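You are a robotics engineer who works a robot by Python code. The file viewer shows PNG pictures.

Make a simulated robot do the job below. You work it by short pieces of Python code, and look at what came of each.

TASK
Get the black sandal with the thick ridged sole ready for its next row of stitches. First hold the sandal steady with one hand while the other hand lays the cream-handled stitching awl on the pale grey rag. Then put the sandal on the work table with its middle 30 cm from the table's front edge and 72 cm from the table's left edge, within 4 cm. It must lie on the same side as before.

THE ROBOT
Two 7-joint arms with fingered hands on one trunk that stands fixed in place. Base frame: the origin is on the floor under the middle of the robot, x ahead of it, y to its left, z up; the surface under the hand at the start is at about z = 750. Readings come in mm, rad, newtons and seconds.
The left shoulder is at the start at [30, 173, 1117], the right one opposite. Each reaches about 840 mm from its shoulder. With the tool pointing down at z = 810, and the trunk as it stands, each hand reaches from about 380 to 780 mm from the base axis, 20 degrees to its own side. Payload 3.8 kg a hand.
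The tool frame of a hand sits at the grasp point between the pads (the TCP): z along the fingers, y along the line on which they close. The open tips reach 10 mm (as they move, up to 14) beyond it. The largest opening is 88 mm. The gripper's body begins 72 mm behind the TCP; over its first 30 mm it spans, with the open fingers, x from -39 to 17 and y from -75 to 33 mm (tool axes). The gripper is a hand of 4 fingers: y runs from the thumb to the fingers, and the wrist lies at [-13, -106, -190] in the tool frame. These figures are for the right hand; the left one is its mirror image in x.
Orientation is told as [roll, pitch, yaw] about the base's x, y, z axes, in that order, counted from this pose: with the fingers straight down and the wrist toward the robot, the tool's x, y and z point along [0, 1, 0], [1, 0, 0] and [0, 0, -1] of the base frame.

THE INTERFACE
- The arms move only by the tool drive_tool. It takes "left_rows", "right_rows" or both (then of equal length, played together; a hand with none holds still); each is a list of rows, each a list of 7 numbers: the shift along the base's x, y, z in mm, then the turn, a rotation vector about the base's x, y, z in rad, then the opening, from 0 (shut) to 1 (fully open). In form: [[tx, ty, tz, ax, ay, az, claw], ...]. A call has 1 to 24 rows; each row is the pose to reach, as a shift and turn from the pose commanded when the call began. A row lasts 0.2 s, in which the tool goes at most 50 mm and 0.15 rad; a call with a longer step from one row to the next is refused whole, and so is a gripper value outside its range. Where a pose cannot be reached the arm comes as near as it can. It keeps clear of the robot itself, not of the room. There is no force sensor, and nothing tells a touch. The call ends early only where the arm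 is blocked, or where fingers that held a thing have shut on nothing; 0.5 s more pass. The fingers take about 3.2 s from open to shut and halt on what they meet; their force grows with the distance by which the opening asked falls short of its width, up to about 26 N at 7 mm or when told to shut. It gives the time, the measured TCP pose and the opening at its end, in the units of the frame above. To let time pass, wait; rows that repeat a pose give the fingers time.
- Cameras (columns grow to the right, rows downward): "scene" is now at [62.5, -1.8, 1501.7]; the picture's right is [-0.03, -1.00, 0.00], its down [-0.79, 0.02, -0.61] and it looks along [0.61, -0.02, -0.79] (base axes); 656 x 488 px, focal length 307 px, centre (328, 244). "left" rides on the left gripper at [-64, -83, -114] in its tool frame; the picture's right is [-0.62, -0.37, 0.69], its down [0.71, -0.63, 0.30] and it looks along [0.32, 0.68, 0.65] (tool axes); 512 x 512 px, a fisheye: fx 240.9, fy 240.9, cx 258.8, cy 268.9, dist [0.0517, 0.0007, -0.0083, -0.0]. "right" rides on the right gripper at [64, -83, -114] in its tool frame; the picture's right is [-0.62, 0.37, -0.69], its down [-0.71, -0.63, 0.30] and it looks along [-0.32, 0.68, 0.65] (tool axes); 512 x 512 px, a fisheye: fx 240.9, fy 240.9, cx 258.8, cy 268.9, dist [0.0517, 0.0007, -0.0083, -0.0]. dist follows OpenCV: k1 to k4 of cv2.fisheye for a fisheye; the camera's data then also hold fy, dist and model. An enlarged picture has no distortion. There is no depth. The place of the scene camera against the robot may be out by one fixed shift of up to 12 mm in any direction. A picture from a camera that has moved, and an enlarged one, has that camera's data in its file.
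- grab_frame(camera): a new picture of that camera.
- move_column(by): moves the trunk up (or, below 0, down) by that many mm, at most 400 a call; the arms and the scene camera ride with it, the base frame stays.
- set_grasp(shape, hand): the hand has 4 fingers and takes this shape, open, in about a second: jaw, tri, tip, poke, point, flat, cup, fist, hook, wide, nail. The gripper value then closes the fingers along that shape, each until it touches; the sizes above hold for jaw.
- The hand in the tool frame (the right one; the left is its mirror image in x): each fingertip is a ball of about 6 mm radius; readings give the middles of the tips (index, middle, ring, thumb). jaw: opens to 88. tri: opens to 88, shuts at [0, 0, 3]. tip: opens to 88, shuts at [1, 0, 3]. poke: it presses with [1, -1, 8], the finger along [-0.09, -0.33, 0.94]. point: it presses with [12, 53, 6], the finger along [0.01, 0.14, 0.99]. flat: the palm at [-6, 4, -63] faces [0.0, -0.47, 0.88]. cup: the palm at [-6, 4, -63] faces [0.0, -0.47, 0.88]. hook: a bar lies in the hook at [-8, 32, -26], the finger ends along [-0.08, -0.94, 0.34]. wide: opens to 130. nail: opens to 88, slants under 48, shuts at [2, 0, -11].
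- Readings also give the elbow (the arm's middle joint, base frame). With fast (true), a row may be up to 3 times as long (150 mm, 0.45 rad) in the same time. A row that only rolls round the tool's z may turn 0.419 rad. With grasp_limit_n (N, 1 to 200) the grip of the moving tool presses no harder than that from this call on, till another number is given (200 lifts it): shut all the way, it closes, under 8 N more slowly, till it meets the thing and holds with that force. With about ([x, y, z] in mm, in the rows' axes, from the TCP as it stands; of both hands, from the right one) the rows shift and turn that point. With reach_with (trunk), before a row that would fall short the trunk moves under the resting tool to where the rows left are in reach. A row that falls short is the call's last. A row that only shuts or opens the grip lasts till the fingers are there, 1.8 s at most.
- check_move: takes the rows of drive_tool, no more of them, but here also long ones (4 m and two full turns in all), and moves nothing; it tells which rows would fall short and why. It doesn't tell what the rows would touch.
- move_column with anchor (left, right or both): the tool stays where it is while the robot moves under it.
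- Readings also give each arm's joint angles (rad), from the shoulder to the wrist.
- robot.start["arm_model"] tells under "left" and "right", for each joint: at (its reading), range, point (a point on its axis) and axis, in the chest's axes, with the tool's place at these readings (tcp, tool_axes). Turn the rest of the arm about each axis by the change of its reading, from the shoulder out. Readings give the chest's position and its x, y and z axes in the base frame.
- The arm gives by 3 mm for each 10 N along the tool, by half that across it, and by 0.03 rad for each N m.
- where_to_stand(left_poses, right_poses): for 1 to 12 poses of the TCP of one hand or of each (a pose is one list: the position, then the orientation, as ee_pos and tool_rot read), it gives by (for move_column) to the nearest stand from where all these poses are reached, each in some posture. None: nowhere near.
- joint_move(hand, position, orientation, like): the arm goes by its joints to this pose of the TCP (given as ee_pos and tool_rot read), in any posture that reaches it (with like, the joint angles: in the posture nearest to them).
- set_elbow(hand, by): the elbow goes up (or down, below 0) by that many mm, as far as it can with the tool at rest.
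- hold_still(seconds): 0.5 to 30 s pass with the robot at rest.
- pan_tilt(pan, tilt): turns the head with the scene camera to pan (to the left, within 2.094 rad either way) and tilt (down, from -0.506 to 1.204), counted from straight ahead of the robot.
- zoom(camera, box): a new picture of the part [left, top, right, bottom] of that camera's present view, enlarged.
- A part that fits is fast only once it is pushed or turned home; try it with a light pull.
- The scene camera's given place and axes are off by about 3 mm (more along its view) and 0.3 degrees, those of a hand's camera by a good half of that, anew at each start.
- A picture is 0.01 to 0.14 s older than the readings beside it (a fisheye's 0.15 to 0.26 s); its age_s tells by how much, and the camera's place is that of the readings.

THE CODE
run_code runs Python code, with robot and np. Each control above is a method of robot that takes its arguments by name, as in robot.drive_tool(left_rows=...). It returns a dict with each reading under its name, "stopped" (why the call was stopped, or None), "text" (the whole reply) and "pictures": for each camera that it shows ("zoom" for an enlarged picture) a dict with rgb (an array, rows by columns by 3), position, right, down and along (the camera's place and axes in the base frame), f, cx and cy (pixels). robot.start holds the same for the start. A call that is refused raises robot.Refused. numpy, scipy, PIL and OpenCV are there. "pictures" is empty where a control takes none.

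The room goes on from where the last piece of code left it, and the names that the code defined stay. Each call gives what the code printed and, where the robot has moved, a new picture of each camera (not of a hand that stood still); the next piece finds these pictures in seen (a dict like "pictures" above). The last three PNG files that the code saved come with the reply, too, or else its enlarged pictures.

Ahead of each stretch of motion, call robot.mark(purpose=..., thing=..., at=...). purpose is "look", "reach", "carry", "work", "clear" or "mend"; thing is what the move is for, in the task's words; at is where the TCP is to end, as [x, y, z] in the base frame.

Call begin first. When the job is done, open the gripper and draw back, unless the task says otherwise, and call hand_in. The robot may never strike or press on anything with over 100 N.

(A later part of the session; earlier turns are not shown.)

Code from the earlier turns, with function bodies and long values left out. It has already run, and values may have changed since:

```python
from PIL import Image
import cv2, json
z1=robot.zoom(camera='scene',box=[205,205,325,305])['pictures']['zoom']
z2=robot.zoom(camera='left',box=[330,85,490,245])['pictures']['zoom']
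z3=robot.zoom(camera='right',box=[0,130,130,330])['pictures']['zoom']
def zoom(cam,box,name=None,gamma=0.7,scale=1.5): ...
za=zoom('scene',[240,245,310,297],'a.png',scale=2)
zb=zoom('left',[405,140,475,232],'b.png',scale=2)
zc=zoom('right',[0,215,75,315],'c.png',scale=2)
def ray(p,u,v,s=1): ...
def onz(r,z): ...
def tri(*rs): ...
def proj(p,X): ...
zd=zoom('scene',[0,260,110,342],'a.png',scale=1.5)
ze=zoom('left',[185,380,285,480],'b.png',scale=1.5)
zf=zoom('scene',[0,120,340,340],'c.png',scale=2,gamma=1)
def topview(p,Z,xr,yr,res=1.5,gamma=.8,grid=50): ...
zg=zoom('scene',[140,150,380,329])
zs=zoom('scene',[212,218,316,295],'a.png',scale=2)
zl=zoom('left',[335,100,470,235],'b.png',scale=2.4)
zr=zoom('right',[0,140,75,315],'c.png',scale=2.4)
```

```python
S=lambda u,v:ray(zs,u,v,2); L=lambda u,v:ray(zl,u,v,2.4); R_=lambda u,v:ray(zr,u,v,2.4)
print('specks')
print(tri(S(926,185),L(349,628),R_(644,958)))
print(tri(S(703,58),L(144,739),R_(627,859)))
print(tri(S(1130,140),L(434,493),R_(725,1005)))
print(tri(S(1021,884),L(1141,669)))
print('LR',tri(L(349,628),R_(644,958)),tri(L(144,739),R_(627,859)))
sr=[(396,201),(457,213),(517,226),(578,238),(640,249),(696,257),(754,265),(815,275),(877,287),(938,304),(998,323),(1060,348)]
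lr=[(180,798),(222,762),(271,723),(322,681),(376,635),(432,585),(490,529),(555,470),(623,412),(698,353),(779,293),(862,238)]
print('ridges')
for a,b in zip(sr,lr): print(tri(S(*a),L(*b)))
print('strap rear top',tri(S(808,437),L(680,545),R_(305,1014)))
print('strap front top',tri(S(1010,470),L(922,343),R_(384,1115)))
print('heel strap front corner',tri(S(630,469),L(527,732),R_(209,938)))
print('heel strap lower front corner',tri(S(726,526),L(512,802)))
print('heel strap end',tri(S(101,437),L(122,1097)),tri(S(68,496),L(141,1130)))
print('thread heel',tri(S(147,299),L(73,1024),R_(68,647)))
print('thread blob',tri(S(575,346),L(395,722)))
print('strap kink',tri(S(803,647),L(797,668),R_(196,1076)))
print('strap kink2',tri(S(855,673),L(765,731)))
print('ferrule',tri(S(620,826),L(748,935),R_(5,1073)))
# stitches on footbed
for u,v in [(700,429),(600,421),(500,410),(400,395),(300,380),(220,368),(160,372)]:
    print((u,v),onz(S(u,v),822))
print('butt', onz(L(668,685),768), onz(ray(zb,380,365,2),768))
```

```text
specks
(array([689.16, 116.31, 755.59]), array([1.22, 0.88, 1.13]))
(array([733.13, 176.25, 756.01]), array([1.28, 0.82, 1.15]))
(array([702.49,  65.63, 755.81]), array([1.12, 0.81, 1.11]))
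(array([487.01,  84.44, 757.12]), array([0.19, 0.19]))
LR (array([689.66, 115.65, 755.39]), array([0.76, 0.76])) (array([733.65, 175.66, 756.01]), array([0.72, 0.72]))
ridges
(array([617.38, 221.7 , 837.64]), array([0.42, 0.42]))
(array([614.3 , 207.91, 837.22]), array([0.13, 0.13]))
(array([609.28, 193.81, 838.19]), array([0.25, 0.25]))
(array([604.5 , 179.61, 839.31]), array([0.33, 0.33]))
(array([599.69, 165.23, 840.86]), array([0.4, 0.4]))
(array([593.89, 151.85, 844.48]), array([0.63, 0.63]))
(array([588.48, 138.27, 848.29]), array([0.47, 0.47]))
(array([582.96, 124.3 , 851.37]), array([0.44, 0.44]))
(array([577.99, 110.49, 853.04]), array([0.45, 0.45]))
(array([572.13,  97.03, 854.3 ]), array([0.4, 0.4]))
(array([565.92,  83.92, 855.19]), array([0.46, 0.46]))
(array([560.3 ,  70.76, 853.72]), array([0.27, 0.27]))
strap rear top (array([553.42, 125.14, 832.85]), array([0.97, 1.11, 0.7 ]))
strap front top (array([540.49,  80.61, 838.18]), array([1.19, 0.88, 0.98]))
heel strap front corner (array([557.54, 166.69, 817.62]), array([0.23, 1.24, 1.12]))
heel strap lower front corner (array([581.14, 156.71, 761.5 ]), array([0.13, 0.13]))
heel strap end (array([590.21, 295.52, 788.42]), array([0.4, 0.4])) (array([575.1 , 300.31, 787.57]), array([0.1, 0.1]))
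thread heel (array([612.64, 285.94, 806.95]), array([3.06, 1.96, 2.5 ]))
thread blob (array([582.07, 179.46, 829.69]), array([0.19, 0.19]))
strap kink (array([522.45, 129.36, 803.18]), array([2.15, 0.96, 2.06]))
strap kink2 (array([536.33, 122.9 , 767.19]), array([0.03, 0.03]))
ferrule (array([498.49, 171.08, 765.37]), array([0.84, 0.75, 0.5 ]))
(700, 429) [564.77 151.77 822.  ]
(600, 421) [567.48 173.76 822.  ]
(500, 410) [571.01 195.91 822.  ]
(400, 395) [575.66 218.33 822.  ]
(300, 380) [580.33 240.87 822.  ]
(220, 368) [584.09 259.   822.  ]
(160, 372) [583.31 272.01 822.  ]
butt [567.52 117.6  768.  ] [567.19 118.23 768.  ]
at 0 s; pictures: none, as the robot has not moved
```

```python
zh=zoom('scene',[20,195,145,288],'a.png',scale=2,gamma=.5)
gl=robot.grab_frame(camera='left')['pictures']['left']
Image.fromarray((255*(gl['rgb']/255.)**.5).astype(np.uint8)).resize((1280,1280),Image.LANCZOS).save('b.png')
zt=zoom('right',[140,350,280,490],'c.png',scale=2,gamma=.7)
```

```text
at 0 s; pictures: a.png, b.png, c.png
```

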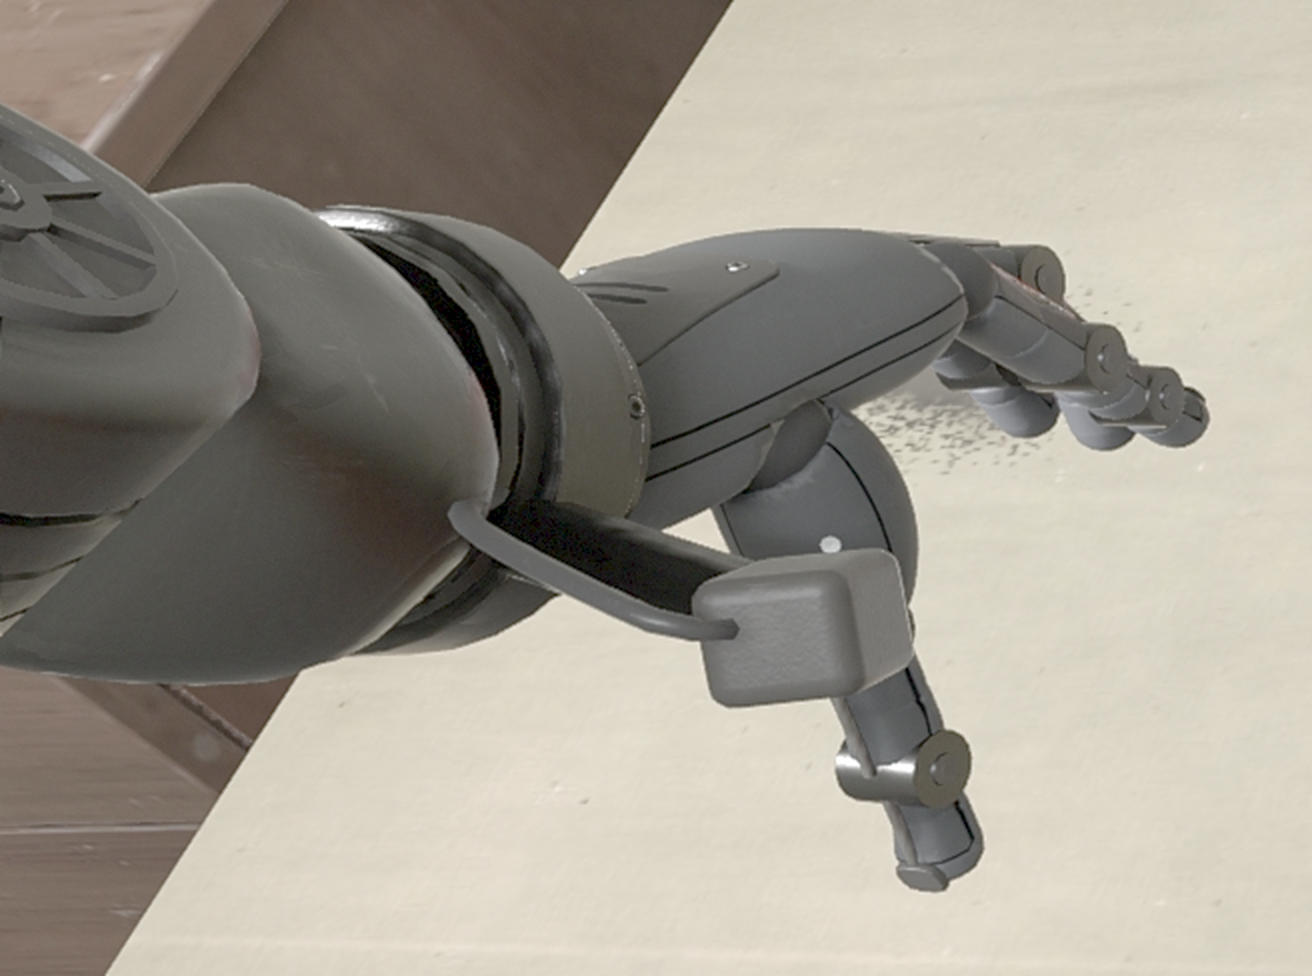

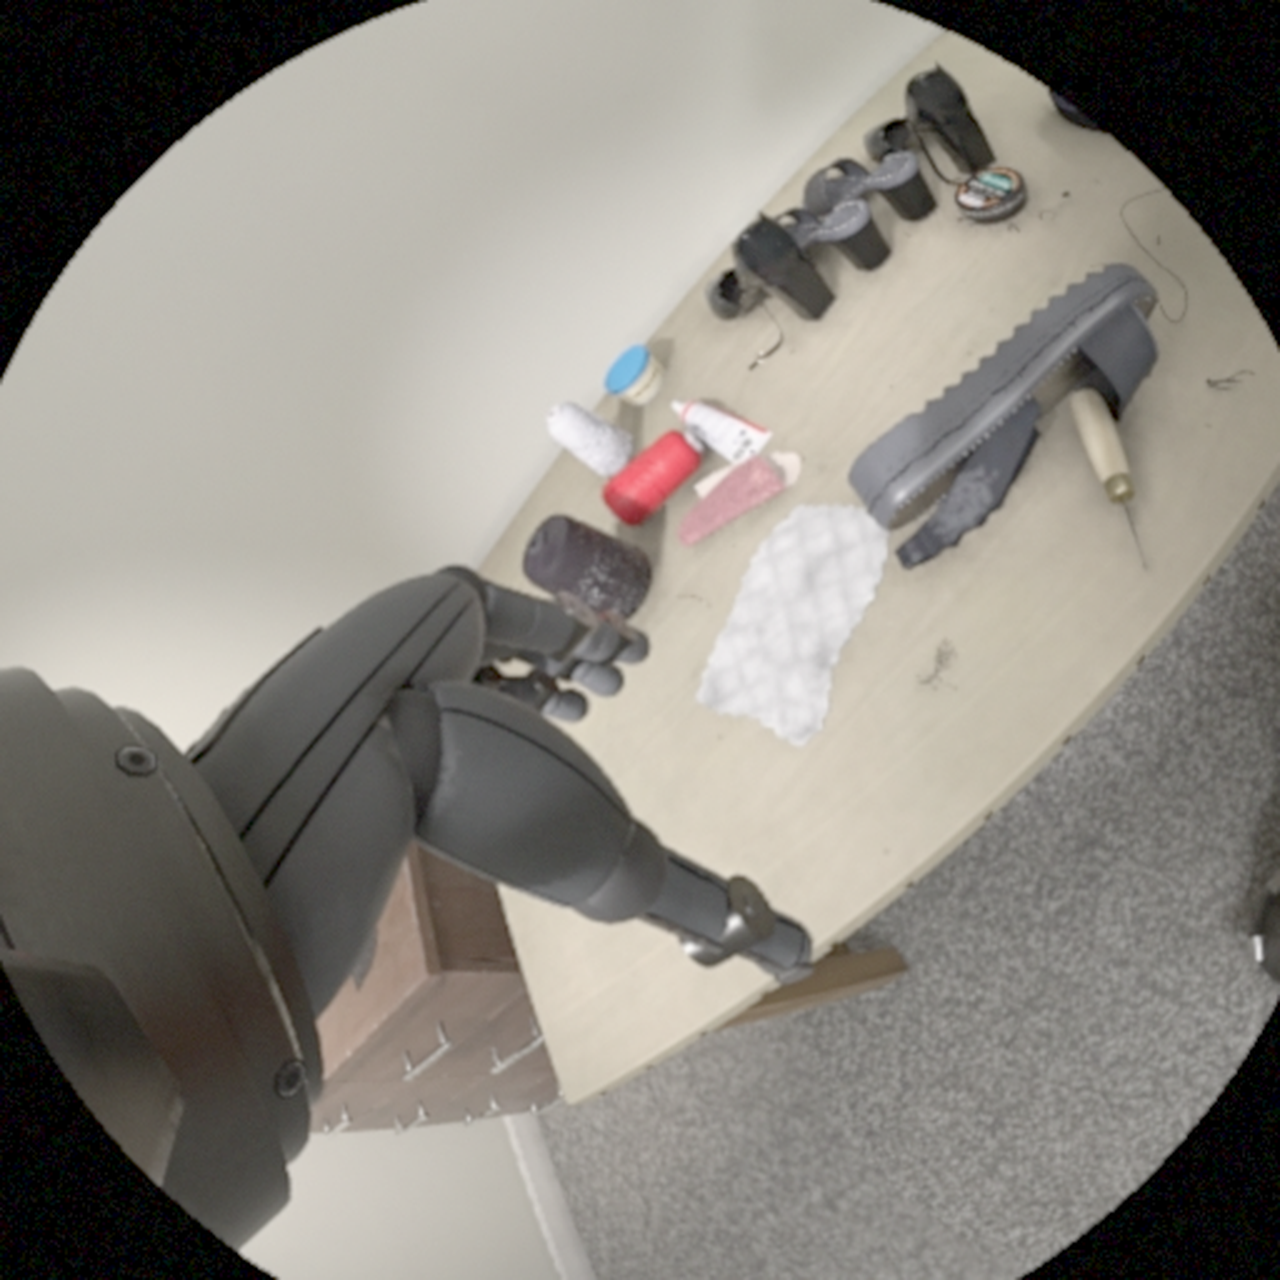

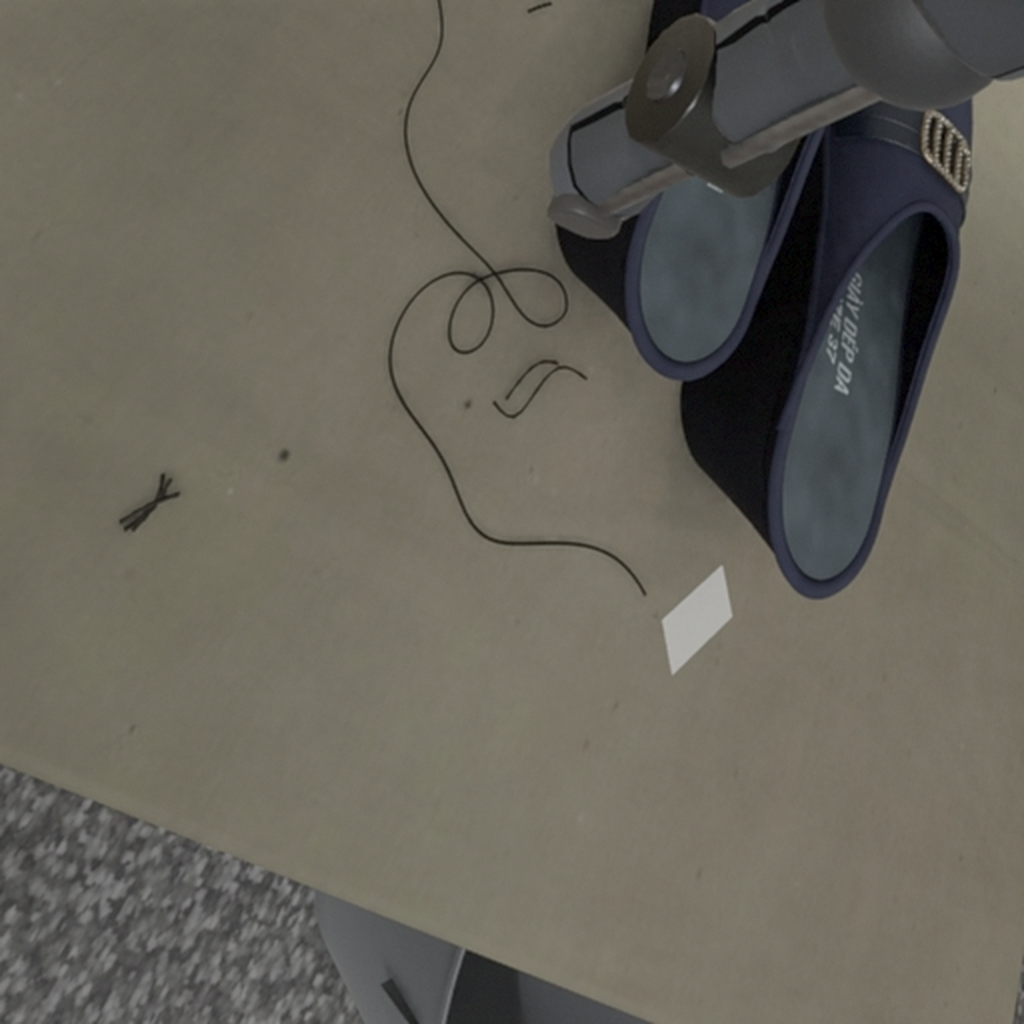

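```python
from scipy.spatial.transform import Rotation as Rot, Slerp
R0=np.array([[0,1,0],[1,0,0],[0,0,-1.]]).T
def Rm(rpy): return Rot.from_euler('xyz',rpy).as_matrix()@R0
def rpy(R): return Rot.from_matrix(R@R0.T).as_euler('xyz')
st=robot.start
pL=np.array(st['left_ee_pos']);RL=Rm(st['left_tool_rot'])
H=lambda u,v:ray(zh,u,v,2); G=lambda u,v:ray(gl,u,v,2.5)
for n,a,b in [('thumb IP cap',(943,768),(752,905)),('thumb tip',(945,845),(785,945)),('index tip',(1175,415),(630,645)),('mid tip',(1103,420),(603,679)),('ring tip',(1027,405),(568,705)),('index knuckle',(955,283),(455,598)),('thumb root',(830,412),(435,692)),('screw',(637,405),(136,760)),('index PIP cap',(1105,357),(590,618))]:
    X,e=tri(H(*a),G(*b)); print(n,RL.T@(X-pL),e)
# sphere model, right-hand tool frame; g = half distance of tip centres
def seg(a,b,ra,rb,n):
    return [list(np.array(a)*(1-t)+np.array(b)*t)+[ra*(1-t)+rb*t] for t in np.linspace(0,1,n)]
def hand(g=50,left=False):
    s=[]
    s+=seg([0,-g,2],[0,-g*.72-12,-17],6.5,9,4)+seg([0,-g*.72-12,-17],[1,-g*.2-25,-42],8,11,4)+seg([1,-g*.2-25,-42],[2,-20,-75],11,15,4)
    for xt,xk in [(5,11),(-9,-9),(-23,-29)]:
        s+=seg([xt,g,2],[(xt+xk)/2,g*.35+28,-28],6.5,9,5)+seg([(xt+xk)/2,g*.35+28,-28],[xk,25,-62],9,10,4)
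    for x in (3,-10,-24):
        s+=seg([x,20,-68],[x,-42,-108],14,16,6)
    s+=seg([-13,-60,-130],[-13,-106,-190],41,46,5)
    s+=[[68,-90,-122,20]]+seg([60,-90,-122],[20,-75,-135],10,12,3)
    s=np.array(s)
    if left: s[:,0]*=-1
    return s
def place(s,p,R):
    o=s.copy(); o[:,:3]=s[:,:3]@R.T+p; return o
def draw(p,sph,im=None,col=(255,255,0),s=2,gamma=.6):
    if im is None:
        im=np.array(Image.fromarray((255*(p['rgb']/255.)**gamma).astype(np.uint8)).resize((int(p['rgb'].shape[1]*s),int(p['rgb'].shape[0]*s)),Image.LANCZOS))
    uv=proj(p,sph[:,:3]); d=(sph[:,:3]-p['position'])@p['along']
    for (u,v),dd,r in zip(uv,d,sph[:,3]):
        if dd>10: cv2.circle(im,(int((u+.5)*s),int((v+.5)*s)),max(1,int(r*p['f']/dd*s)),col,1)
    return im
Image.fromarray(draw(zh,place(hand(50,True),pL,RL))).save('a.png')
```

```text
thumb IP cap [-13.59 -47.63 -23.38] [0.45 0.45]
thumb tip [ -6.36 -52.28  -6.37] [0.43 0.43]
index tip [-6.39 50.33  0.23] [0.21 0.21]
mid tip [ 8.09 50.27  0.94] [0.06 0.06]
ring tip [23.5  53.39 -0.6 ] [0.34 0.34]
index knuckle [-10.25  25.29 -66.88] [0.48 0.48]
thumb root [-12.82 -13.7  -78.52] [0.17 0.17]
screw [ -18.52  -44.45 -116.54] [0.86 0.86]
index PIP cap [-11.95  40.5  -26.78] [1.91 1.91]
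at 0 s; pictures: a.png
```

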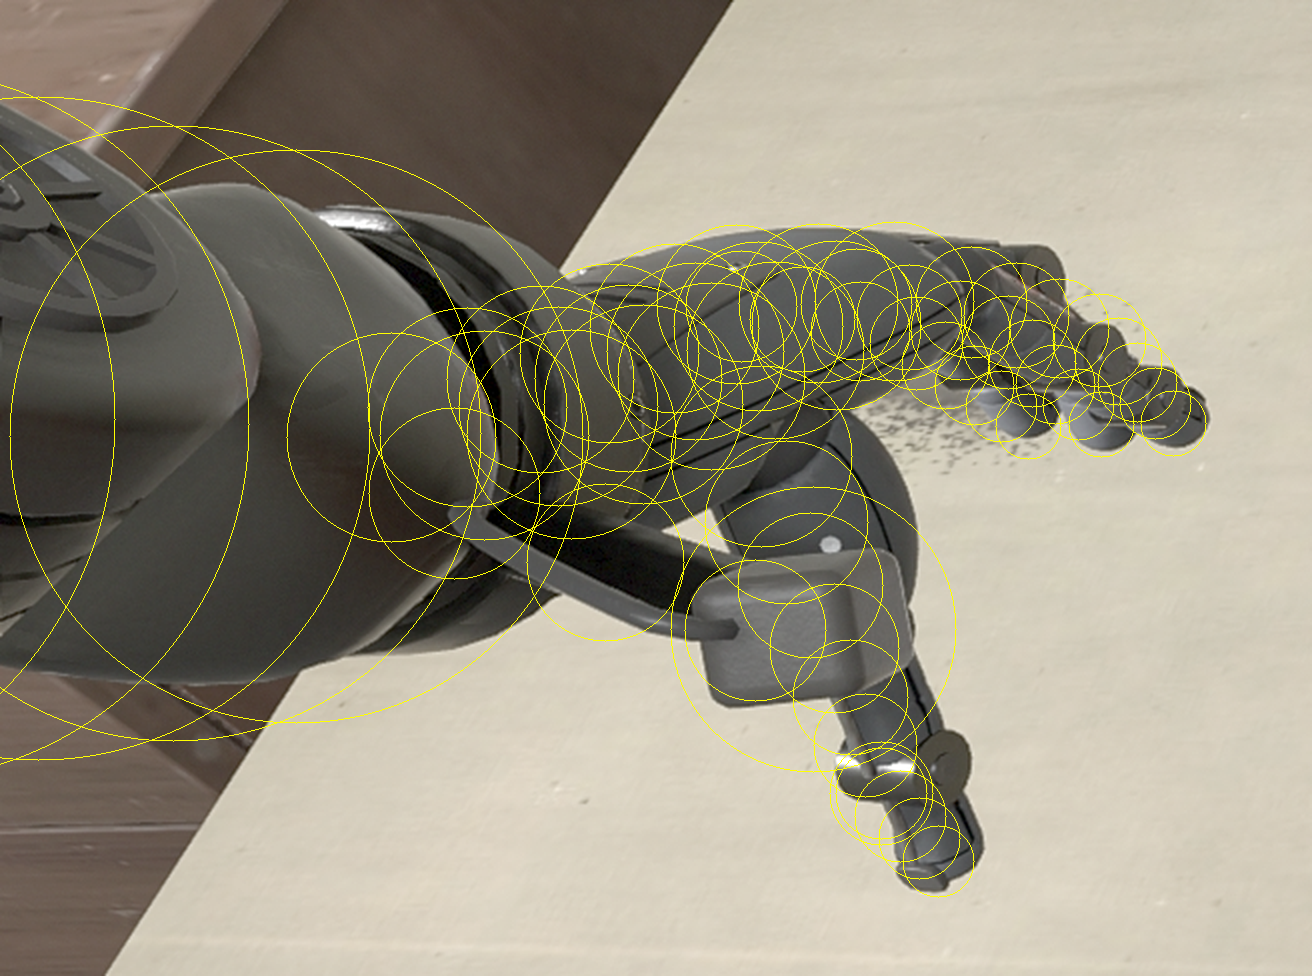

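```python
def hand(g=50,left=False):
    s=[]
    s+=seg([0,-g,2],[4,-g*.55-20,-23],6.5,9,5)+seg([4,-g*.55-20,-23],[5,-g*.25-24,-47],8,9,4)+seg([5,-g*.25-24,-47],[4,-17,-76],11,14,4)
    for xt,xk in [(5,10),(-9,-9),(-23,-29)]:
        s+=seg([xt,g,2],[(xt+xk)/2,g*.35+26,-28],6.5,8.5,5)+seg([(xt+xk)/2,g*.35+26,-28],[xk,25,-64],8.5,9,4)
    for x in (3,-10,-24):
        s+=seg([x,20,-68],[x,-42,-108],13,16,6)
    s+=seg([-13,-60,-130],[-13,-106,-190],37,48,5)
    s+=[[68,-90,-122,18]]+seg([60,-90,-122],[20,-75,-135],10,12,3)
    s=np.array(s)
    if left: s[:,0]*=-1
    return s
unit=lambda v:np.array(v,float)/np.linalg.norm(v)
N=[]
for a,b in [((670,573),(930,621)),((624,484),(915,562)),((582,397),(885,497)),((538,314),(855,440)),((487,232),(820,382)),((441,152),(775,323)),((400,78),(725,258))]:
    N.append(unit(np.cross(ray(zc,*a,2)[1],ray(zc,*b,2)[1])))
w_=np.linalg.svd(np.array(N))[2][-1]; w_*=np.sign(w_[2]); print('w',w_.round(3),np.degrees(np.arccos(w_[2])))
ew=unit([-0.383,0.155,0.909]); el=unit([0.325,0.945,-0.03]); el=unit(el-ew*(el@ew)); em=np.cross(el,ew)
O=np.array([553.3,124.8,833.]); B=np.stack([el,ew,em],1)
loc=lambda X:(np.array(X)-O)@B
for a,b in zip(sr,lr): print(loc(tri(S(*a),L(*b))[0]))
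for X in [[540.49,80.61,838.18],[557.54,166.69,817.62],[581.14,156.71,761.5],[590.21,295.52,788.42],[575.1,300.31,787.57],[612.64,285.94,806.95],[582.07,179.46,829.69],[522.45,129.36,803.18],[536.33,122.9,767.19],[550.55,39.26,805.31]]: print(X,loc(X))
def onplane(r,P,n):
    o,d=r; return o+d*((P-o)@n)/(d@n)
print('footbed edge by two views')
sp=np.array([(160,372),(220,366),(300,377),(400,392),(500,407),(600,418),(700,426),(808,436),(1010,468),(1100,492),(1170,522)])
lp=np.array([(108,1040),(125,1015),(170,974),(240,918),(320,857),(400,792),(460,738),(530,672),(600,607),(680,542),(800,437),(920,343),(960,317),(1000,297),(1040,292)])
dense=np.concatenate([np.linspace(lp[i],lp[i+1],40) for i in range(len(lp)-1)])
for q in sp:
    r=[tri(S(*q),L(*t)) for t in dense]; i=np.argmin([x[1][0] for x in r]); print(q,r[i][0],loc(r[i][0]),r[i][1][0])
```

```text
w [-0.37  0.13  0.92] 23.09567802361268
[112.26  -5.31  29.8 ]
[98.22 -6.65 30.88]
[83.24 -6.03 30.95]
[68.24 -5.39 31.31]
[53.04 -4.36 31.88]
[38.42 -0.92 32.17]
[23.72  2.52 32.92]
[ 8.64  5.26 33.39]
[-6.07  6.55 33.71]
[-20.73   7.85  32.98]
[-35.15   9.02  31.71]
[-49.38   7.79  29.99]
[540.49, 80.61, 838.18] [-46.07   2.77   3.63]
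[557.54, 166.69, 817.62] [ 41.39  -9.13 -14.6 ]
[581.14, 156.71, 761.5] [ 40.98 -70.82 -14.52]
[590.21, 295.52, 788.42] [174.56 -28.24 -35.04]
[575.1, 300.31, 787.57] [174.23 -22.48 -49.82]
[612.64, 285.94, 806.95] [172.27 -21.46  -5.25]
[582.07, 179.46, 829.69] [61.09 -5.56  7.98]
[522.45, 129.36, 803.18] [ -4.9  -14.61 -40.3 ]
[536.33, 122.9, 767.19] [ -5.62 -53.7  -41.32]
[550.55, 39.26, 805.31] [-81.12 -37.43  10.51]
footbed edge by two views
[160 372] [568.27 264.11 841.59] [136.41  23.71 -23.12] 0.019079734633035385
[220 366] [588.87 261.2  816.54] [140.94  -7.45 -14.82] 0.02127241537490121
[300 377] [586.16 243.34 815.44] [123.2  -10.19 -12.54] 0.009945709541515772
[400 392] [584.02 221.68 812.02] [102.1  -15.85  -9.64] 0.007650405753715883
[500 407] [580.35 199.33 810.64] [ 79.81 -19.16  -7.03] 0.002659385281744796
[600 418] [575.77 176.44 811.96] [ 56.64 -19.76  -3.94] 0.006525427556659711
[700 426] [562.4  150.88 826.29] [27.78 -5.55 -2.31] 0.0006837468691079988
[808 436] [558.82 127.24 826.7 ] [ 4.25 -7.48  1.48] 0.013302714546947148
[1010  468] [542.01  82.01 836.75] [-44.22   1.1    3.95] 0.00484642952270033
[1100  492] [540.09  63.46 830.03] [-62.22  -7.16   4.79] 0.0002934392061476486
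[1170  522] [541.71  49.45 816.43] [-74.61 -22.34   4.56] 0.20406581730291176
at 0 s; pictures: none, as the robot has not moved
```

```python
from scipy.spatial import cKDTree
from scipy.optimize import least_squares
TZ=754.5
hw=lambda l:np.interp(l,[-82,-78,-70,-60,-49,-35,0,24,38,53,83,112,135,150,160,166],[0,16,30,41,47,48,45,41.5,38,35,33,34,33,27,17,0])
fb=lambda l:np.interp(l,[-82,-45,0,28,57,80,102,123,166],[4,4,0,-2,-4,-7,-9.6,-12.5,-16])
so=lambda l:np.interp(l,[-82,-49,-20,10,112,166],[20,30,33,33.4,30,29])
pts=[]
for l in np.arange(-82,167,3):
    for w in np.arange(-hw(l),hw(l)+.1,3): pts+=[[l,w-39,so(l)],[l,w*max(0,(hw(l)-5))/max(hw(l),1)-39,fb(l)]]
    for m in np.arange(fb(l)+4,so(l),3): pts+=[[l,hw(l)-39,m],[l,-hw(l)-39,m]]
rear=np.array([[0,0,0],[-2,-2,-18],[-4,-7,-32],[-5,-15,-40],[-5.5,-35,-42],[-5.6,-56,-41],[-4,-68,-28],[0,-77,0]])
front=np.array([[-46,3,4],[-46,0,-15],[-47,-7,-27],[-47,-17,-32],[-47,-35,-34],[-47,-56,-32],[-47,-70,-20],[-46,-80,4]])
def band(A,Bq):
    o=[]
    for i in range(len(A)-1):
        for t in np.linspace(0,1,8):
            a=A[i]*(1-t)+A[i+1]*t;b=Bq[i]*(1-t)+Bq[i+1]*t
            o+=list(np.linspace(a,b,12))
    return o
pts+=band(rear,front)
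hs_o=np.array([[41,-9,-14.6],[75,-8,-31],[105,-7,-45],[140,-10,-50],[174,-22,-50],[178,-39,-50],[174,-56,-50],[140,-68,-50],[105,-71,-45],[75,-71,-31],[41,-71,-14.6]])
hs_i=np.array([[44,-9,-3],[80,-8,-7],[112,-7,-19],[143,-10,-28],[174,-26,-35],[178,-39,-35],[174,-54,-35],[143,-68,-28],[112,-71,-19],[80,-71,-7],[44,-71,-3]])
pts+=band(hs_o,hs_i)
SL=np.array(pts); SP=SL@B.T+O; tree=cKDTree(SP); print(SP.min(0),SP.max(0))
P0=np.array([498.,171.1,765.8]); tip=np.array([458.3,200.5,761.1]); ua=unit(P0-tip); print(ua)
awl=np.array([list(P0+ua*s)+[r] for s,r in [(-49,1),(-40,1),(-30,1),(-20,1),(-10,1),(0,1),(13,9.5),(20,10),(30,11),(40,11.8),(50,12),(60,12),(70,11.5),(80,10.5)]])
sp_=np.c_[SP[::3],np.full(len(SP[::3]),.1)]
for p,s,n in [(zs,2,'a.png'),(zl,2.4,'b.png'),(zr,2.4,'c.png')]:
    im=draw(p,sp_,s=s); im=draw(p,awl,im,(255,0,0),s=s); Image.fromarray(im).save(n)
```

```text
[516.95  35.48 746.92] [652.27 301.36 854.79]
[ 0.8  -0.59  0.09]
at 0 s; pictures: a.png, b.png, c.png
```

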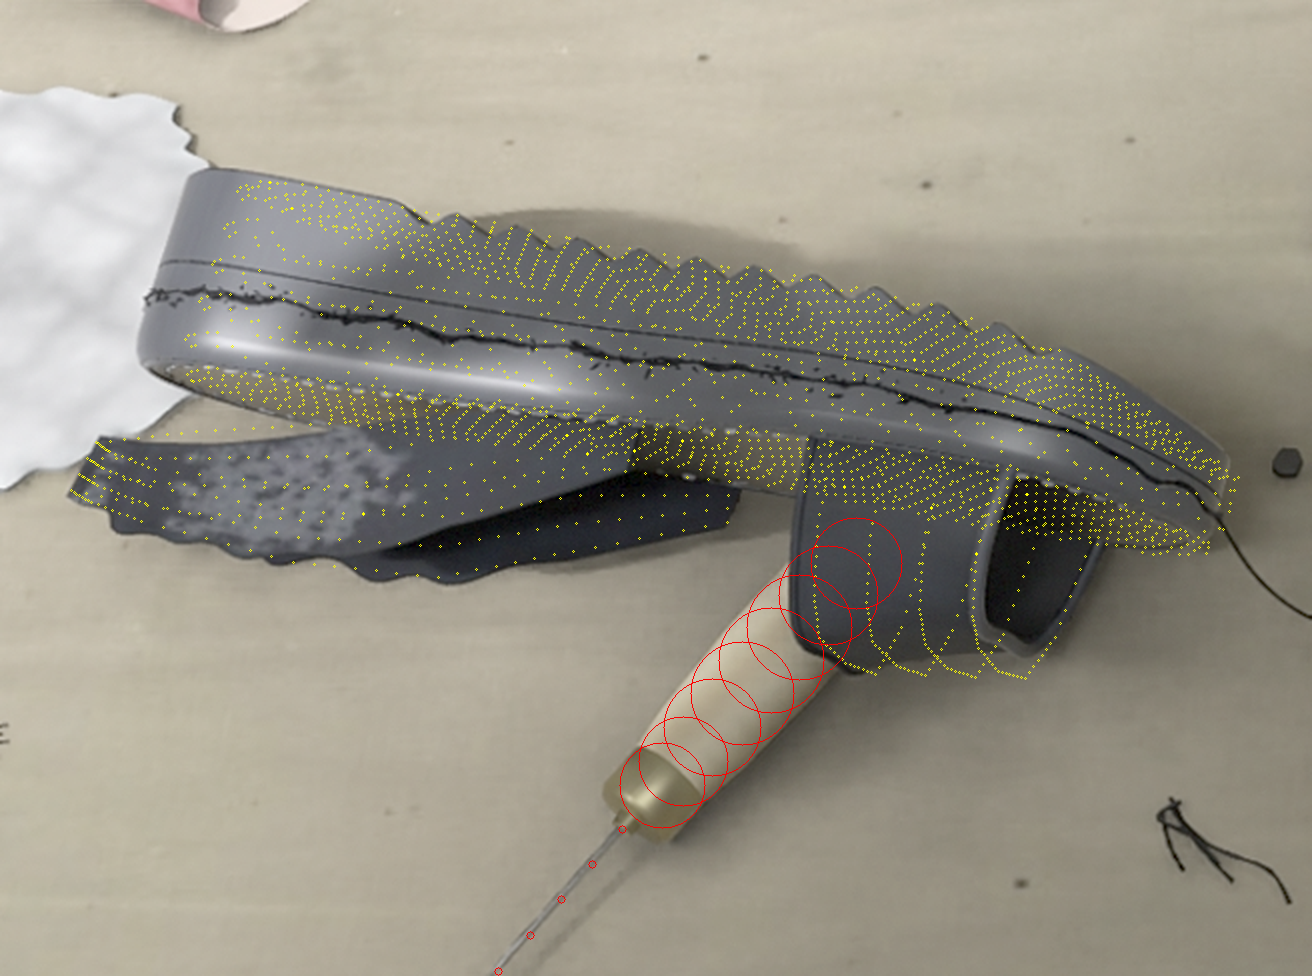

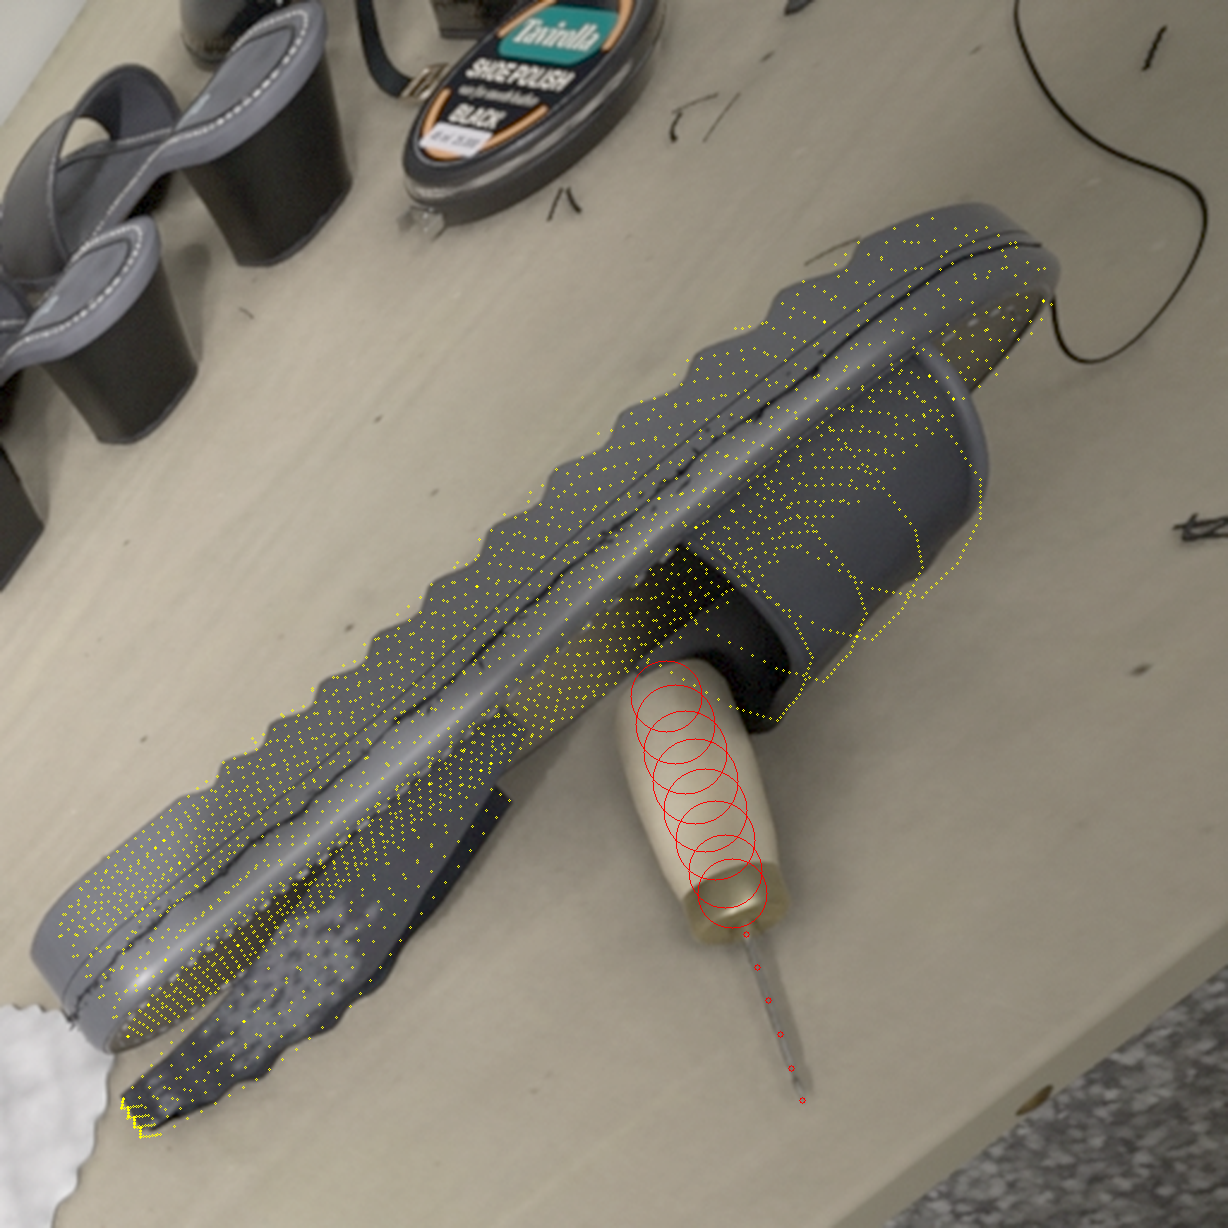

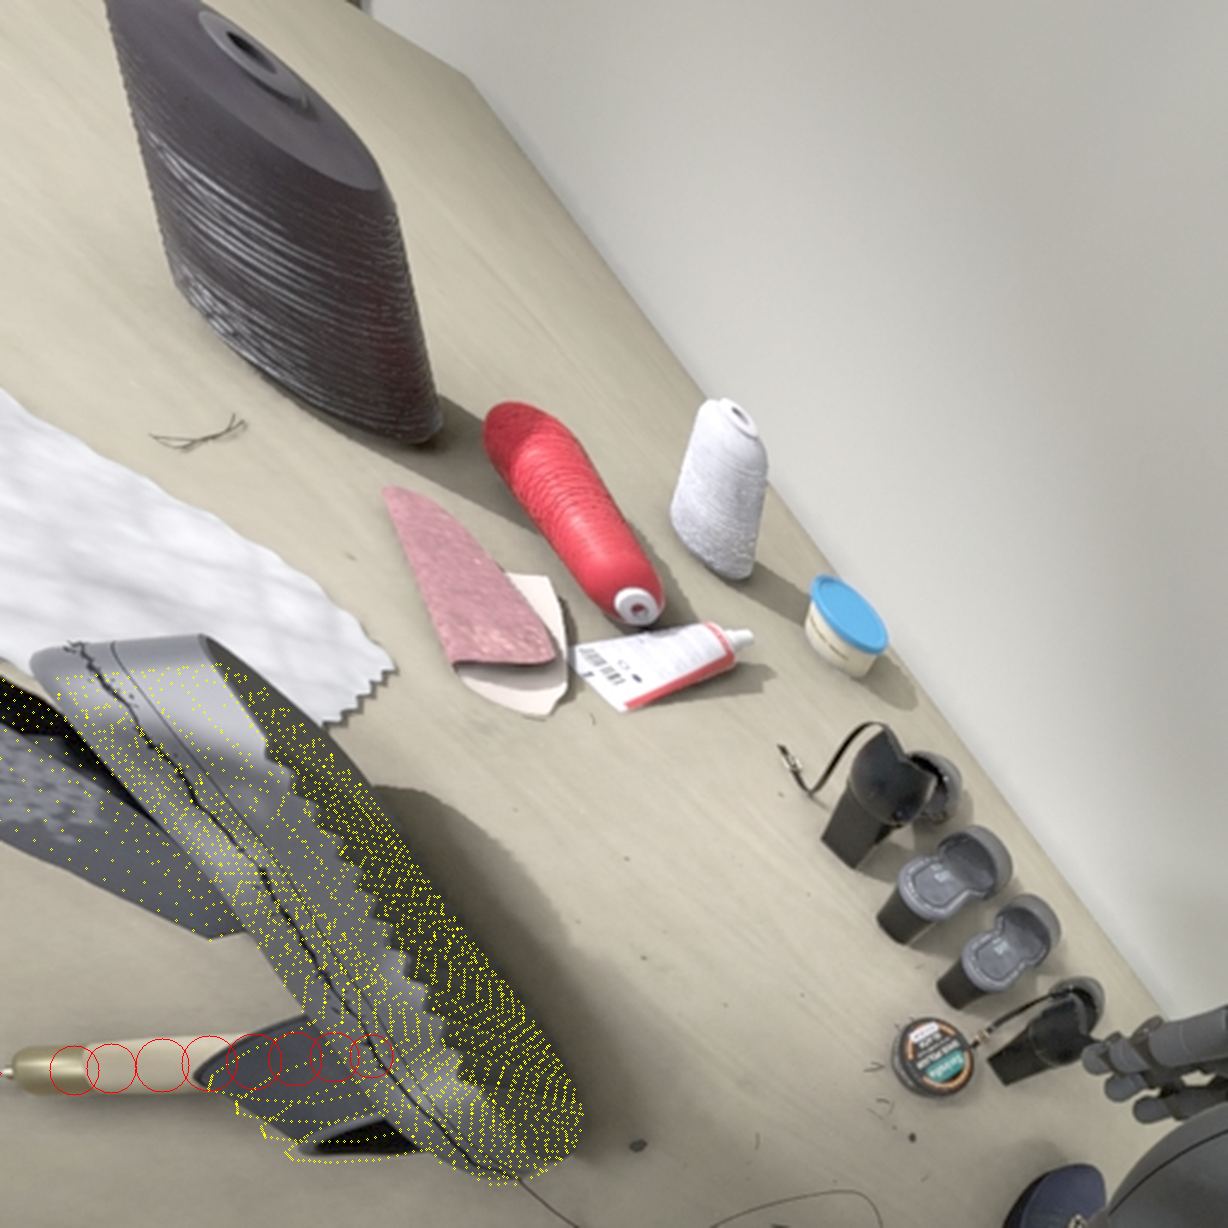

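```python
AM=st['arm_model']; CH=np.array(st['chest position'])
def fk(h,q,ch=None):
    ch=CH if ch is None else ch
    m=AM[h]; Rr=np.eye(3); t=np.zeros(3); P=[]
    for i in range(7):
        p=np.array(m['point'][i]); P.append(Rr@p+t+ch)
        Ri=Rot.from_rotvec(np.array(m['axis'][i])*(q[i]-m['at'][i])).as_matrix()
        t=Rr@(p-Ri@p)+t; Rr=Rr@Ri
    return Rr@np.array(m['tcp'])+t+ch, Rr@np.array(m['tool_axes']).T, np.array(P)
def ik(h,p,R,q0,ch=None):
    rg=np.array(AM[h]['range']); q0=np.clip(q0,rg[:,0]+.051,rg[:,1]-.051)
    def f(q):
        a,b,_=fk(h,q,ch); return np.r_[a-p,200*Rot.from_matrix(b@R.T).as_rotvec(),2*(q-q0)]
    r=least_squares(f,q0,bounds=(rg[:,0]+.05,rg[:,1]-.05)); return r.x,np.linalg.norm(r.fun[:6])
rv=lambda ax,deg:Rot.from_rotvec(unit(ax)*np.radians(deg)).as_matrix()
def rgrasp(a,yaw=0,pitch=0,lt=27,wt=-19):
    # thumb tip on the footbed at (lt,wt); a: lean toward the toe
    R=np.stack([np.cross(em,-ew),em,-ew],1)
    R=rv(em,a)@R
    R=rv(el,pitch)@rv(ew,yaw)@R
    th=O+B@np.array([lt,wt,fb(lt)-6])
    g=(33+6-(fb(lt)-6)+9*R[:,0]@em)/(R[:,1]@em)/2
    return th-R@np.array([0,-g,2]),R,g
uh=unit([ua[0],ua[1],0]); vh=np.cross([0,0,1],uh)
def lgrasp(opt,tilt,s=30,roll=0):
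    y=vh if opt=='A' else -vh; z=np.array([0,0,-1.])
    R=rv(uh,roll)@rv(vh,-tilt)@np.stack([np.cross(y,z),y,z],1)
    return P0+ua*s-R@np.array([0,0,2])-[0,0,1.5],R
def clr(a,b): 
    d=np.linalg.norm(a[:,None,:3]-b[None,:,:3],axis=2)-a[:,None,3]-b[None,:,3]; return d.min()
def sclr(a): return (tree.query(a[:,:3])[0]-a[:,3])
print(vh,lgrasp('B',40)[1][:,2],rgrasp(40)[1][:,2],rgrasp(0,0,10)[1][:,1],rgrasp(0,10,0)[1][:,1])
for a,yaw,pitch in [(30,0,0),(40,0,0),(50,0,0),(30,15,0),(40,15,0),(50,15,0),(30,20,8),(40,20,8),(50,20,8),(60,20,5)]:
    p,R,g=rgrasp(a,yaw,pitch); hr=place(hand(g),p,R)
    print((a,yaw,pitch),p,'g',round(g,1),'wrist',p+R@[-13,-106,-190],'thumb clr',sclr(hr)[[0,2,4,7,9,11]],'fing',sclr(hr)[[13,22,31]],'rest',sclr(hr)[40:].min().round(1))
    print('     ',[(o,t,round(clr(hr,place(hand(25,True),*lgrasp(o,t))))) for o,t in [('A',30),('A',45),('B',20),('B',30),('B',40),('B',45)]])
for o,t in [('A',15),('A',30),('A',45),('B',20),('B',30),('B',40),('B',45)]:
    p,R=lgrasp(o,t); hl=place(hand(25,True),p,R); q,e=ik('left',p,R,np.array(AM['left']['at'])+(np.array([0,0,0,0,0,0,-1.5]) if o=='B' else 0))
    print(o,t,'sandal',sclr(hl).min().round(1),sclr(hl).argmin(),'table',(hl[:,2]-hl[:,3]-TZ)[[0,13,22,31,-4,-9]],'wrist',p+R@[13,-106,-190],q,round(e,1))
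```

```text
[ 0.6  0.8 -0. ] [ 0.52 -0.38 -0.77] [ 0.5   0.49 -0.71] [ 0.92 -0.31  0.25] [ 0.91 -0.12  0.4 ]
(30, 0, 0) [581.76 142.3  823.04] g 23.5 wrist [395.11  96.46 925.82] thumb clr [-0.31  3.27  8.42 14.85 16.45 24.39] fing [-0.05 -0.49 -0.65] rest 8.6
      [('A', 30, -54), ('A', 45, -49), ('B', 20, -3), ('B', 30, 11), ('B', 40, 25), ('B', 45, 30)]
(40, 0, 0) [581.75 142.   822.87] g 23.5 wrist [394.75  68.48 907.31] thumb clr [-0.31  3.51  7.44  9.27 12.24 17.95] fing [-0.05 -0.52 -0.61] rest -1.5
      [('A', 30, -31), ('A', 45, -31), ('B', 20, 1), ('B', 30, 13), ('B', 40, 24), ('B', 45, 28)]
(50, 0, 0) [581.76 141.73 822.65] g 23.5 wrist [397.31  43.69 884.86] thumb clr [-0.31  3.56  3.43  3.94  6.6  10.49] fing [-0.06 -0.33 -0.68] rest -8.8
      [('A', 30, -25), ('A', 45, -14), ('B', 20, 2), ('B', 30, 14), ('B', 40, 23), ('B', 45, 27)]
(30, 15, 0) [583.07 148.24 822.58] g 23.2 wrist [415.64  71.01 938.81] thumb clr [-0.31  2.1   6.36 11.45 13.26 23.15] fing [-2.75 -0.07  2.58] rest 14.2
      [('A', 30, -51), ('A', 45, -28), ('B', 20, 2), ('B', 30, 16), ('B', 40, 30), ('B', 45, 35)]
(40, 15, 0) [583.23 147.92 822.48] g 23.4 wrist [421.52  41.96 923.11] thumb clr [-0.31  1.69  4.99  7.68  8.21 16.05] fing [-2.36 -0.15  2.43] rest 5.2
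      [('A', 30, -38), ('A', 45, -10), ('B', 20, 7), ('B', 30, 20), ('B', 40, 31), ('B', 45, 34)]
(50, 15, 0) [583.44 147.63 822.35] g 23.5 wrist [429.41  16.24 903.07] thumb clr [-0.31  1.44  1.08  3.18  2.84  7.46] fing [-1.84  0.14  2.13] rest -4.2
      [('A', 30, -17), ('A', 45, -14), ('B', 20, 11), ('B', 30, 23), ('B', 40, 31), ('B', 45, 33)]
(30, 20, 8) [585.32 149.79 819.72] g 24.1 wrist [442.77  58.25 956.86] thumb clr [-0.31 -0.17  2.78  6.83  9.44 20.76] fing [-2.49  0.05  2.85] rest 13.7
      [('A', 30, -31), ('A', 45, -2), ('B', 20, 11), ('B', 30, 25), ('B', 40, 36), ('B', 45, 39)]
(40, 20, 8) [585.62 149.49 819.63] g 24.4 wrist [448.68  29.93 939.87] thumb clr [-0.31 -0.71  0.88  2.16  3.87 13.32] fing [-1.96  0.11  2.09] rest 5.4
      [('A', 30, -21), ('A', 45, 12), ('B', 20, 15), ('B', 30, 28), ('B', 40, 35), ('B', 45, 38)]
(50, 20, 8) [585.96 149.23 819.5 ] g 24.7 wrist [455.68   5.16 918.37] thumb clr [-0.31 -0.93 -1.56 -2.6  -2.46  4.39] fing [-1.21  0.07  1.36] rest -3.3
      [('A', 30, -15), ('A', 45, 3), ('B', 20, 20), ('B', 30, 28), ('B', 40, 35), ('B', 45, 37)]
(60, 20, 5) [585.57 149.16 820.4 ] g 24.6 wrist [459.45 -14.12 890.67] thumb clr [-0.31 -0.83 -2.31 -3.96 -8.09 -4.31] fing [-0.92  0.29  1.26] rest -8.9
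      [('A', 30, -26), ('A', 45, -3), ('B', 20, 20), ('B', 30, 28), ('B', 40, 33), ('B', 45, 35)]
A 15 sandal 9.5 19 table [  6.14   7.44   3.81   0.19 132.02  99.78] wrist [408.89 105.19 949.23] [ 0.33  1.18  0.4   1.9   0.87 -1.12 -0.33] 0.1
A 30 sandal 17.2 17 table [  6.14   8.64   1.64  -5.36 136.03  83.46] wrist [372.72 131.97 926.92] [ 0.55  1.25  0.51  2.01  0.47 -1.2  -0.12] 0.1
A 45 sandal 21.3 0 table [  6.14   9.68  -0.22 -10.12 130.41  59.79] wrist [342.43 154.41 893.71] [ 0.83  1.41  0.64  2.04  0.06 -1.26 -0.08] 0.1
B 20 sandal -0.6 34 table [  6.14   4.43   9.22  14.01  87.91 104.13] wrist [542.13 270.32 952.01] [ 0.53  1.25  0.43  1.24 -0.15  0.95 -2.53] 0.1
B 30 sandal 0.4 31 table [ 6.14  3.64 10.64 17.64 68.03 96.46] wrist [516.98 288.94 939.92] [ 0.65  1.25  0.52  1.34 -0.12  0.84 -2.7 ] 0.1
B 40 sandal 0.7 31 table [ 6.14  2.93 11.93 20.93 45.92 85.12] wrist [493.91 306.03 922.58] [ 0.78  1.28  0.61  1.4  -0.1   0.77 -2.88] 0.1
B 45 sandal 1.4 31 table [ 6.14  2.61 12.51 22.4  34.24 78.17] wrist [483.37 313.84 912.1 ] [ 0.85  1.32  0.68  1.42 -0.13  0.75 -2.95] 0.1
at 0 s; pictures: none, as the robot has not moved
```

```python
cmd={'left':(np.array(st['left_ee_pos']),Rm([0,0,0])),'right':(np.array(st['right_ee_pos']),Rm([0,0,0]))}
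def row(h,p,R,c):
    p0,Rc=cmd[h]; return [float(x) for x in np.r_[p-p0,Rot.from_matrix(R@Rc.T).as_rotvec(),c]]
for a,yaw,pitch in [(35,12,0),(40,15,0)]:
    pr,Rr,g=rgrasp(a,yaw,pitch)
    print(a,yaw,robot.check_move(right_rows=[row('right',pr-60*Rr[:,2],Rr,.7),row('right',pr,Rr,.7),row('right',pr+[153,-68,30],Rr,.7),row('right',pr+[153,-68,0],Rr,.7)])['text'])
    for t in (30,38,45):
        pl,Rl=lgrasp('B',t,27)
        pre=pl-60*uh+[0,0,45]
        r=robot.check_move(right_rows=[row('right',pr,Rr,.4)]*3,left_rows=[row('left',*cmd['left'],.5),row('left',pre,Rl,.5),row('left',pl,Rl,.5)])
        print('  ',t,r['text'])
```

```text
35 12 every row is in reach
right fingertips at the last pose, as now bent (base frame): [[781.0, 81.0, 843.0], [784.0, 69.0, 836.0], [784.0, 55.0, 833.0], [691.0, 84.0, 802.0]]
   30 every row is in reach
left fingertips at the last pose, as now bent (base frame): [[487.0, 118.0, 765.0], [496.0, 110.0, 771.0], [505.0, 103.0, 781.0], [549.0, 195.0, 768.0]]
right fingertips at the last pose, as now bent (base frame): [[628.0, 149.0, 843.0], [631.0, 137.0, 836.0], [631.0, 123.0, 833.0], [538.0, 152.0, 802.0]]
   38 every row is in reach
left fingertips at the last pose, as now bent (base frame): [[487.0, 118.0, 765.0], [496.0, 110.0, 772.0], [503.0, 104.0, 783.0], [549.0, 195.0, 768.0]]
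right fingertips at the last pose, as now bent (base frame): [[628.0, 149.0, 843.0], [631.0, 137.0, 836.0], [631.0, 123.0, 833.0], [538.0, 152.0, 802.0]]
   45 every row is in reach
left fingertips at the last pose, as now bent (base frame): [[487.0, 117.0, 764.0], [495.0, 110.0, 773.0], [502.0, 106.0, 785.0], [549.0, 195.0, 768.0]]
right fingertips at the last pose, as now bent (base frame): [[628.0, 149.0, 843.0], [631.0, 137.0, 836.0], [631.0, 123.0, 833.0], [538.0, 152.0, 802.0]]
40 15 every row is in reach
right fingertips at the last pose, as now bent (base frame): [[781.0, 84.0, 843.0], [785.0, 73.0, 836.0], [786.0, 59.0, 831.0], [691.0, 82.0, 802.0]]
   30 every row is in reach
left fingertips at the last pose, as now bent (base frame): [[487.0, 118.0, 765.0], [496.0, 110.0, 771.0], [505.0, 103.0, 781.0], [549.0, 195.0, 768.0]]
right fingertips at the last pose, as now bent (base frame): [[628.0, 152.0, 843.0], [632.0, 141.0, 836.0], [633.0, 127.0, 831.0], [538.0, 150.0, 802.0]]
   38 every row is in reach
left fingertips at the last pose, as now bent (base frame): [[487.0, 118.0, 765.0], [496.0, 110.0, 772.0], [503.0, 104.0, 783.0], [549.0, 195.0, 768.0]]
right fingertips at the last pose, as now bent (base frame): [[628.0, 152.0, 843.0], [632.0, 141.0, 836.0], [633.0, 127.0, 831.0], [538.0, 150.0, 802.0]]
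   45 every row is in reach
left fingertips at the last pose, as now bent (base frame): [[487.0, 117.0, 764.0], [495.0, 110.0, 773.0], [502.0, 106.0, 785.0], [549.0, 195.0, 768.0]]
right fingertips at the last pose, as now bent (base frame): [[628.0, 152.0, 843.0], [632.0, 141.0, 836.0], [633.0, 127.0, 831.0], [538.0, 150.0, 802.0]]
at 0 s; pictures: scene
```

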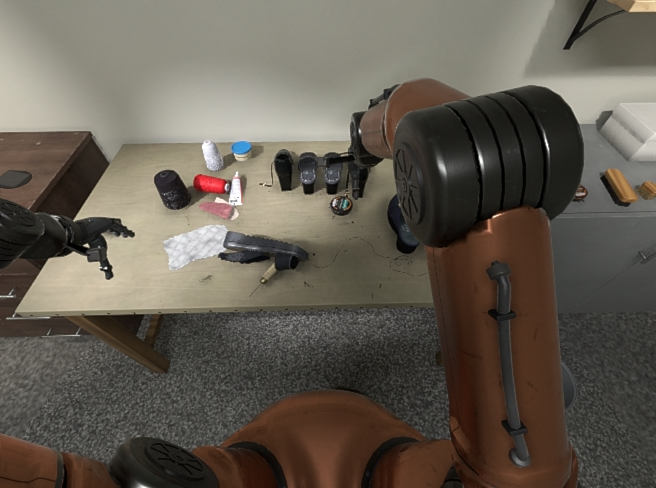

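```python
pr,Rr,g=rgrasp(36,13,0)
for o,t in [('A',30),('B',0),('B',10),('B',20)]:
    pl,Rl=lgrasp(o,t,27); pre=pl-60*uh+[0,0,45]
    r=robot.check_move(right_rows=[row('right',pr,Rr,.4)]*3,left_rows=[row('left',*cmd['left'],.5),row('left',pre,Rl,.5),row('left',pl,Rl,.5)])
    print(o,t,r['text'].split('\n')[0], list(r.keys()))
pl,Rl=lgrasp('B',38,28); pre=pl-60*uh+[0,0,45]
for dy in (0,20,40,60,90,120,150):
    Rp=rv([0,0,1],dy)@Rl; u2=rv([0,0,1],dy)@uh
    pp=np.array([648,385,770])-u2*0
    r=robot.check_move(left_rows=[row('left',pre,Rl,.5),row('left',pl,Rl,.5),row('left',pre,Rl,.5),row('left',pp+[0,0,50],Rp,.5),row('left',pp,Rp,.5)])
    print(dy,u2,'wrist',pp+Rp@[13,-106,-190],'cam',pp+Rp@[-68,-90,-122],r['text'].split('\n')[0])
rag=np.array([onz(ray(zf,u,v,2),TZ+1) for u,v in [(631,531),(720,500),(810,468),(868,471),(858,575),(735,610),(680,641),(655,640),(648,585)]]); print(rag)
```

```text
A 30 left hand would fall short: row 3 (row 3: the arm would meet the other arm; short by 58.0 mm and 0.0 rad; another posture of the arm reaches the last pose; with reach_with the robot looks for a place from which the rows are in reach) ['stopped', 'text', 'left hand would fall short', 'left fingertips at the last pose, as now bent (base frame)', 'right fingertips at the last pose, as now bent (base frame)', 'pictures']
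B 0 every row is in reach ['stopped', 'text', 'every row is in reach', 'left fingertips at the last pose, as now bent (base frame)', 'right fingertips at the last pose, as now bent (base frame)', 'pictures']
B 10 every row is in reach ['stopped', 'text', 'every row is in reach', 'left fingertips at the last pose, as now bent (base frame)', 'right fingertips at the last pose, as now bent (base frame)', 'pictures']
B 20 every row is in reach ['stopped', 'text', 'every row is in reach', 'left fingertips at the last pose, as now bent (base frame)', 'right fingertips at the last pose, as now bent (base frame)', 'pictures']
0 [ 0.8 -0.6  0. ] wrist [625.31 533.7  927.73] cam [598.14 533.92 824.27] left hand would fall short: row 4, 5 (row 4: the arm is stretched; short by 93.0 mm and 0.0 rad; no clear posture reaches the last pose from here; with reach_with the robot looks for a place from which the rows are in reach)
20 [ 0.96 -0.28  0.  ] wrist [575.82 516.98 927.73] cam [550.21 507.88 824.27] left hand would fall short: row 4, 5 (row 4: the arm is stretched; short by 47.0 mm and 0.052 rad; no clear posture reaches the last pose from here; it does with the tool turned by [0.401, -0.122, 0.314] rad about the base axes; with reach_with the robot looks for a place from which the rows are in reach)
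40 [1.   0.06 0.  ] wrist [535.03 484.33 927.73] cam [514.08 467.03 824.27] every row is in reach
60 [0.92 0.4  0.  ] wrist [507.87 439.7  927.73] cam [494.1  416.28 824.27] every row is in reach
90 [0.6 0.8 0. ] wrist [499.3  362.31 927.73] cam [499.08 335.14 824.27] every row is in reach
120 [0.11 0.99 0.  ] wrist [530.56 291.   927.73] cam [543.96 267.36 824.27] every row is in reach
150 [-0.4   0.92  0.  ] wrist [593.3  244.87 927.73] cam [616.72 231.1  824.27] every row is in reach
[[663.31 492.59 755.5 ]
 [694.06 429.54 755.5 ]
 [727.21 363.2  755.5 ]
 [722.66 314.09 755.5 ]
 [614.88 302.5  755.5 ]
 [584.03 390.12 755.5 ]
 [556.81 424.25 755.5 ]
 [558.17 443.2  755.5 ]
 [609.3  463.31 755.5 ]]
at 0 s; pictures: scene
```

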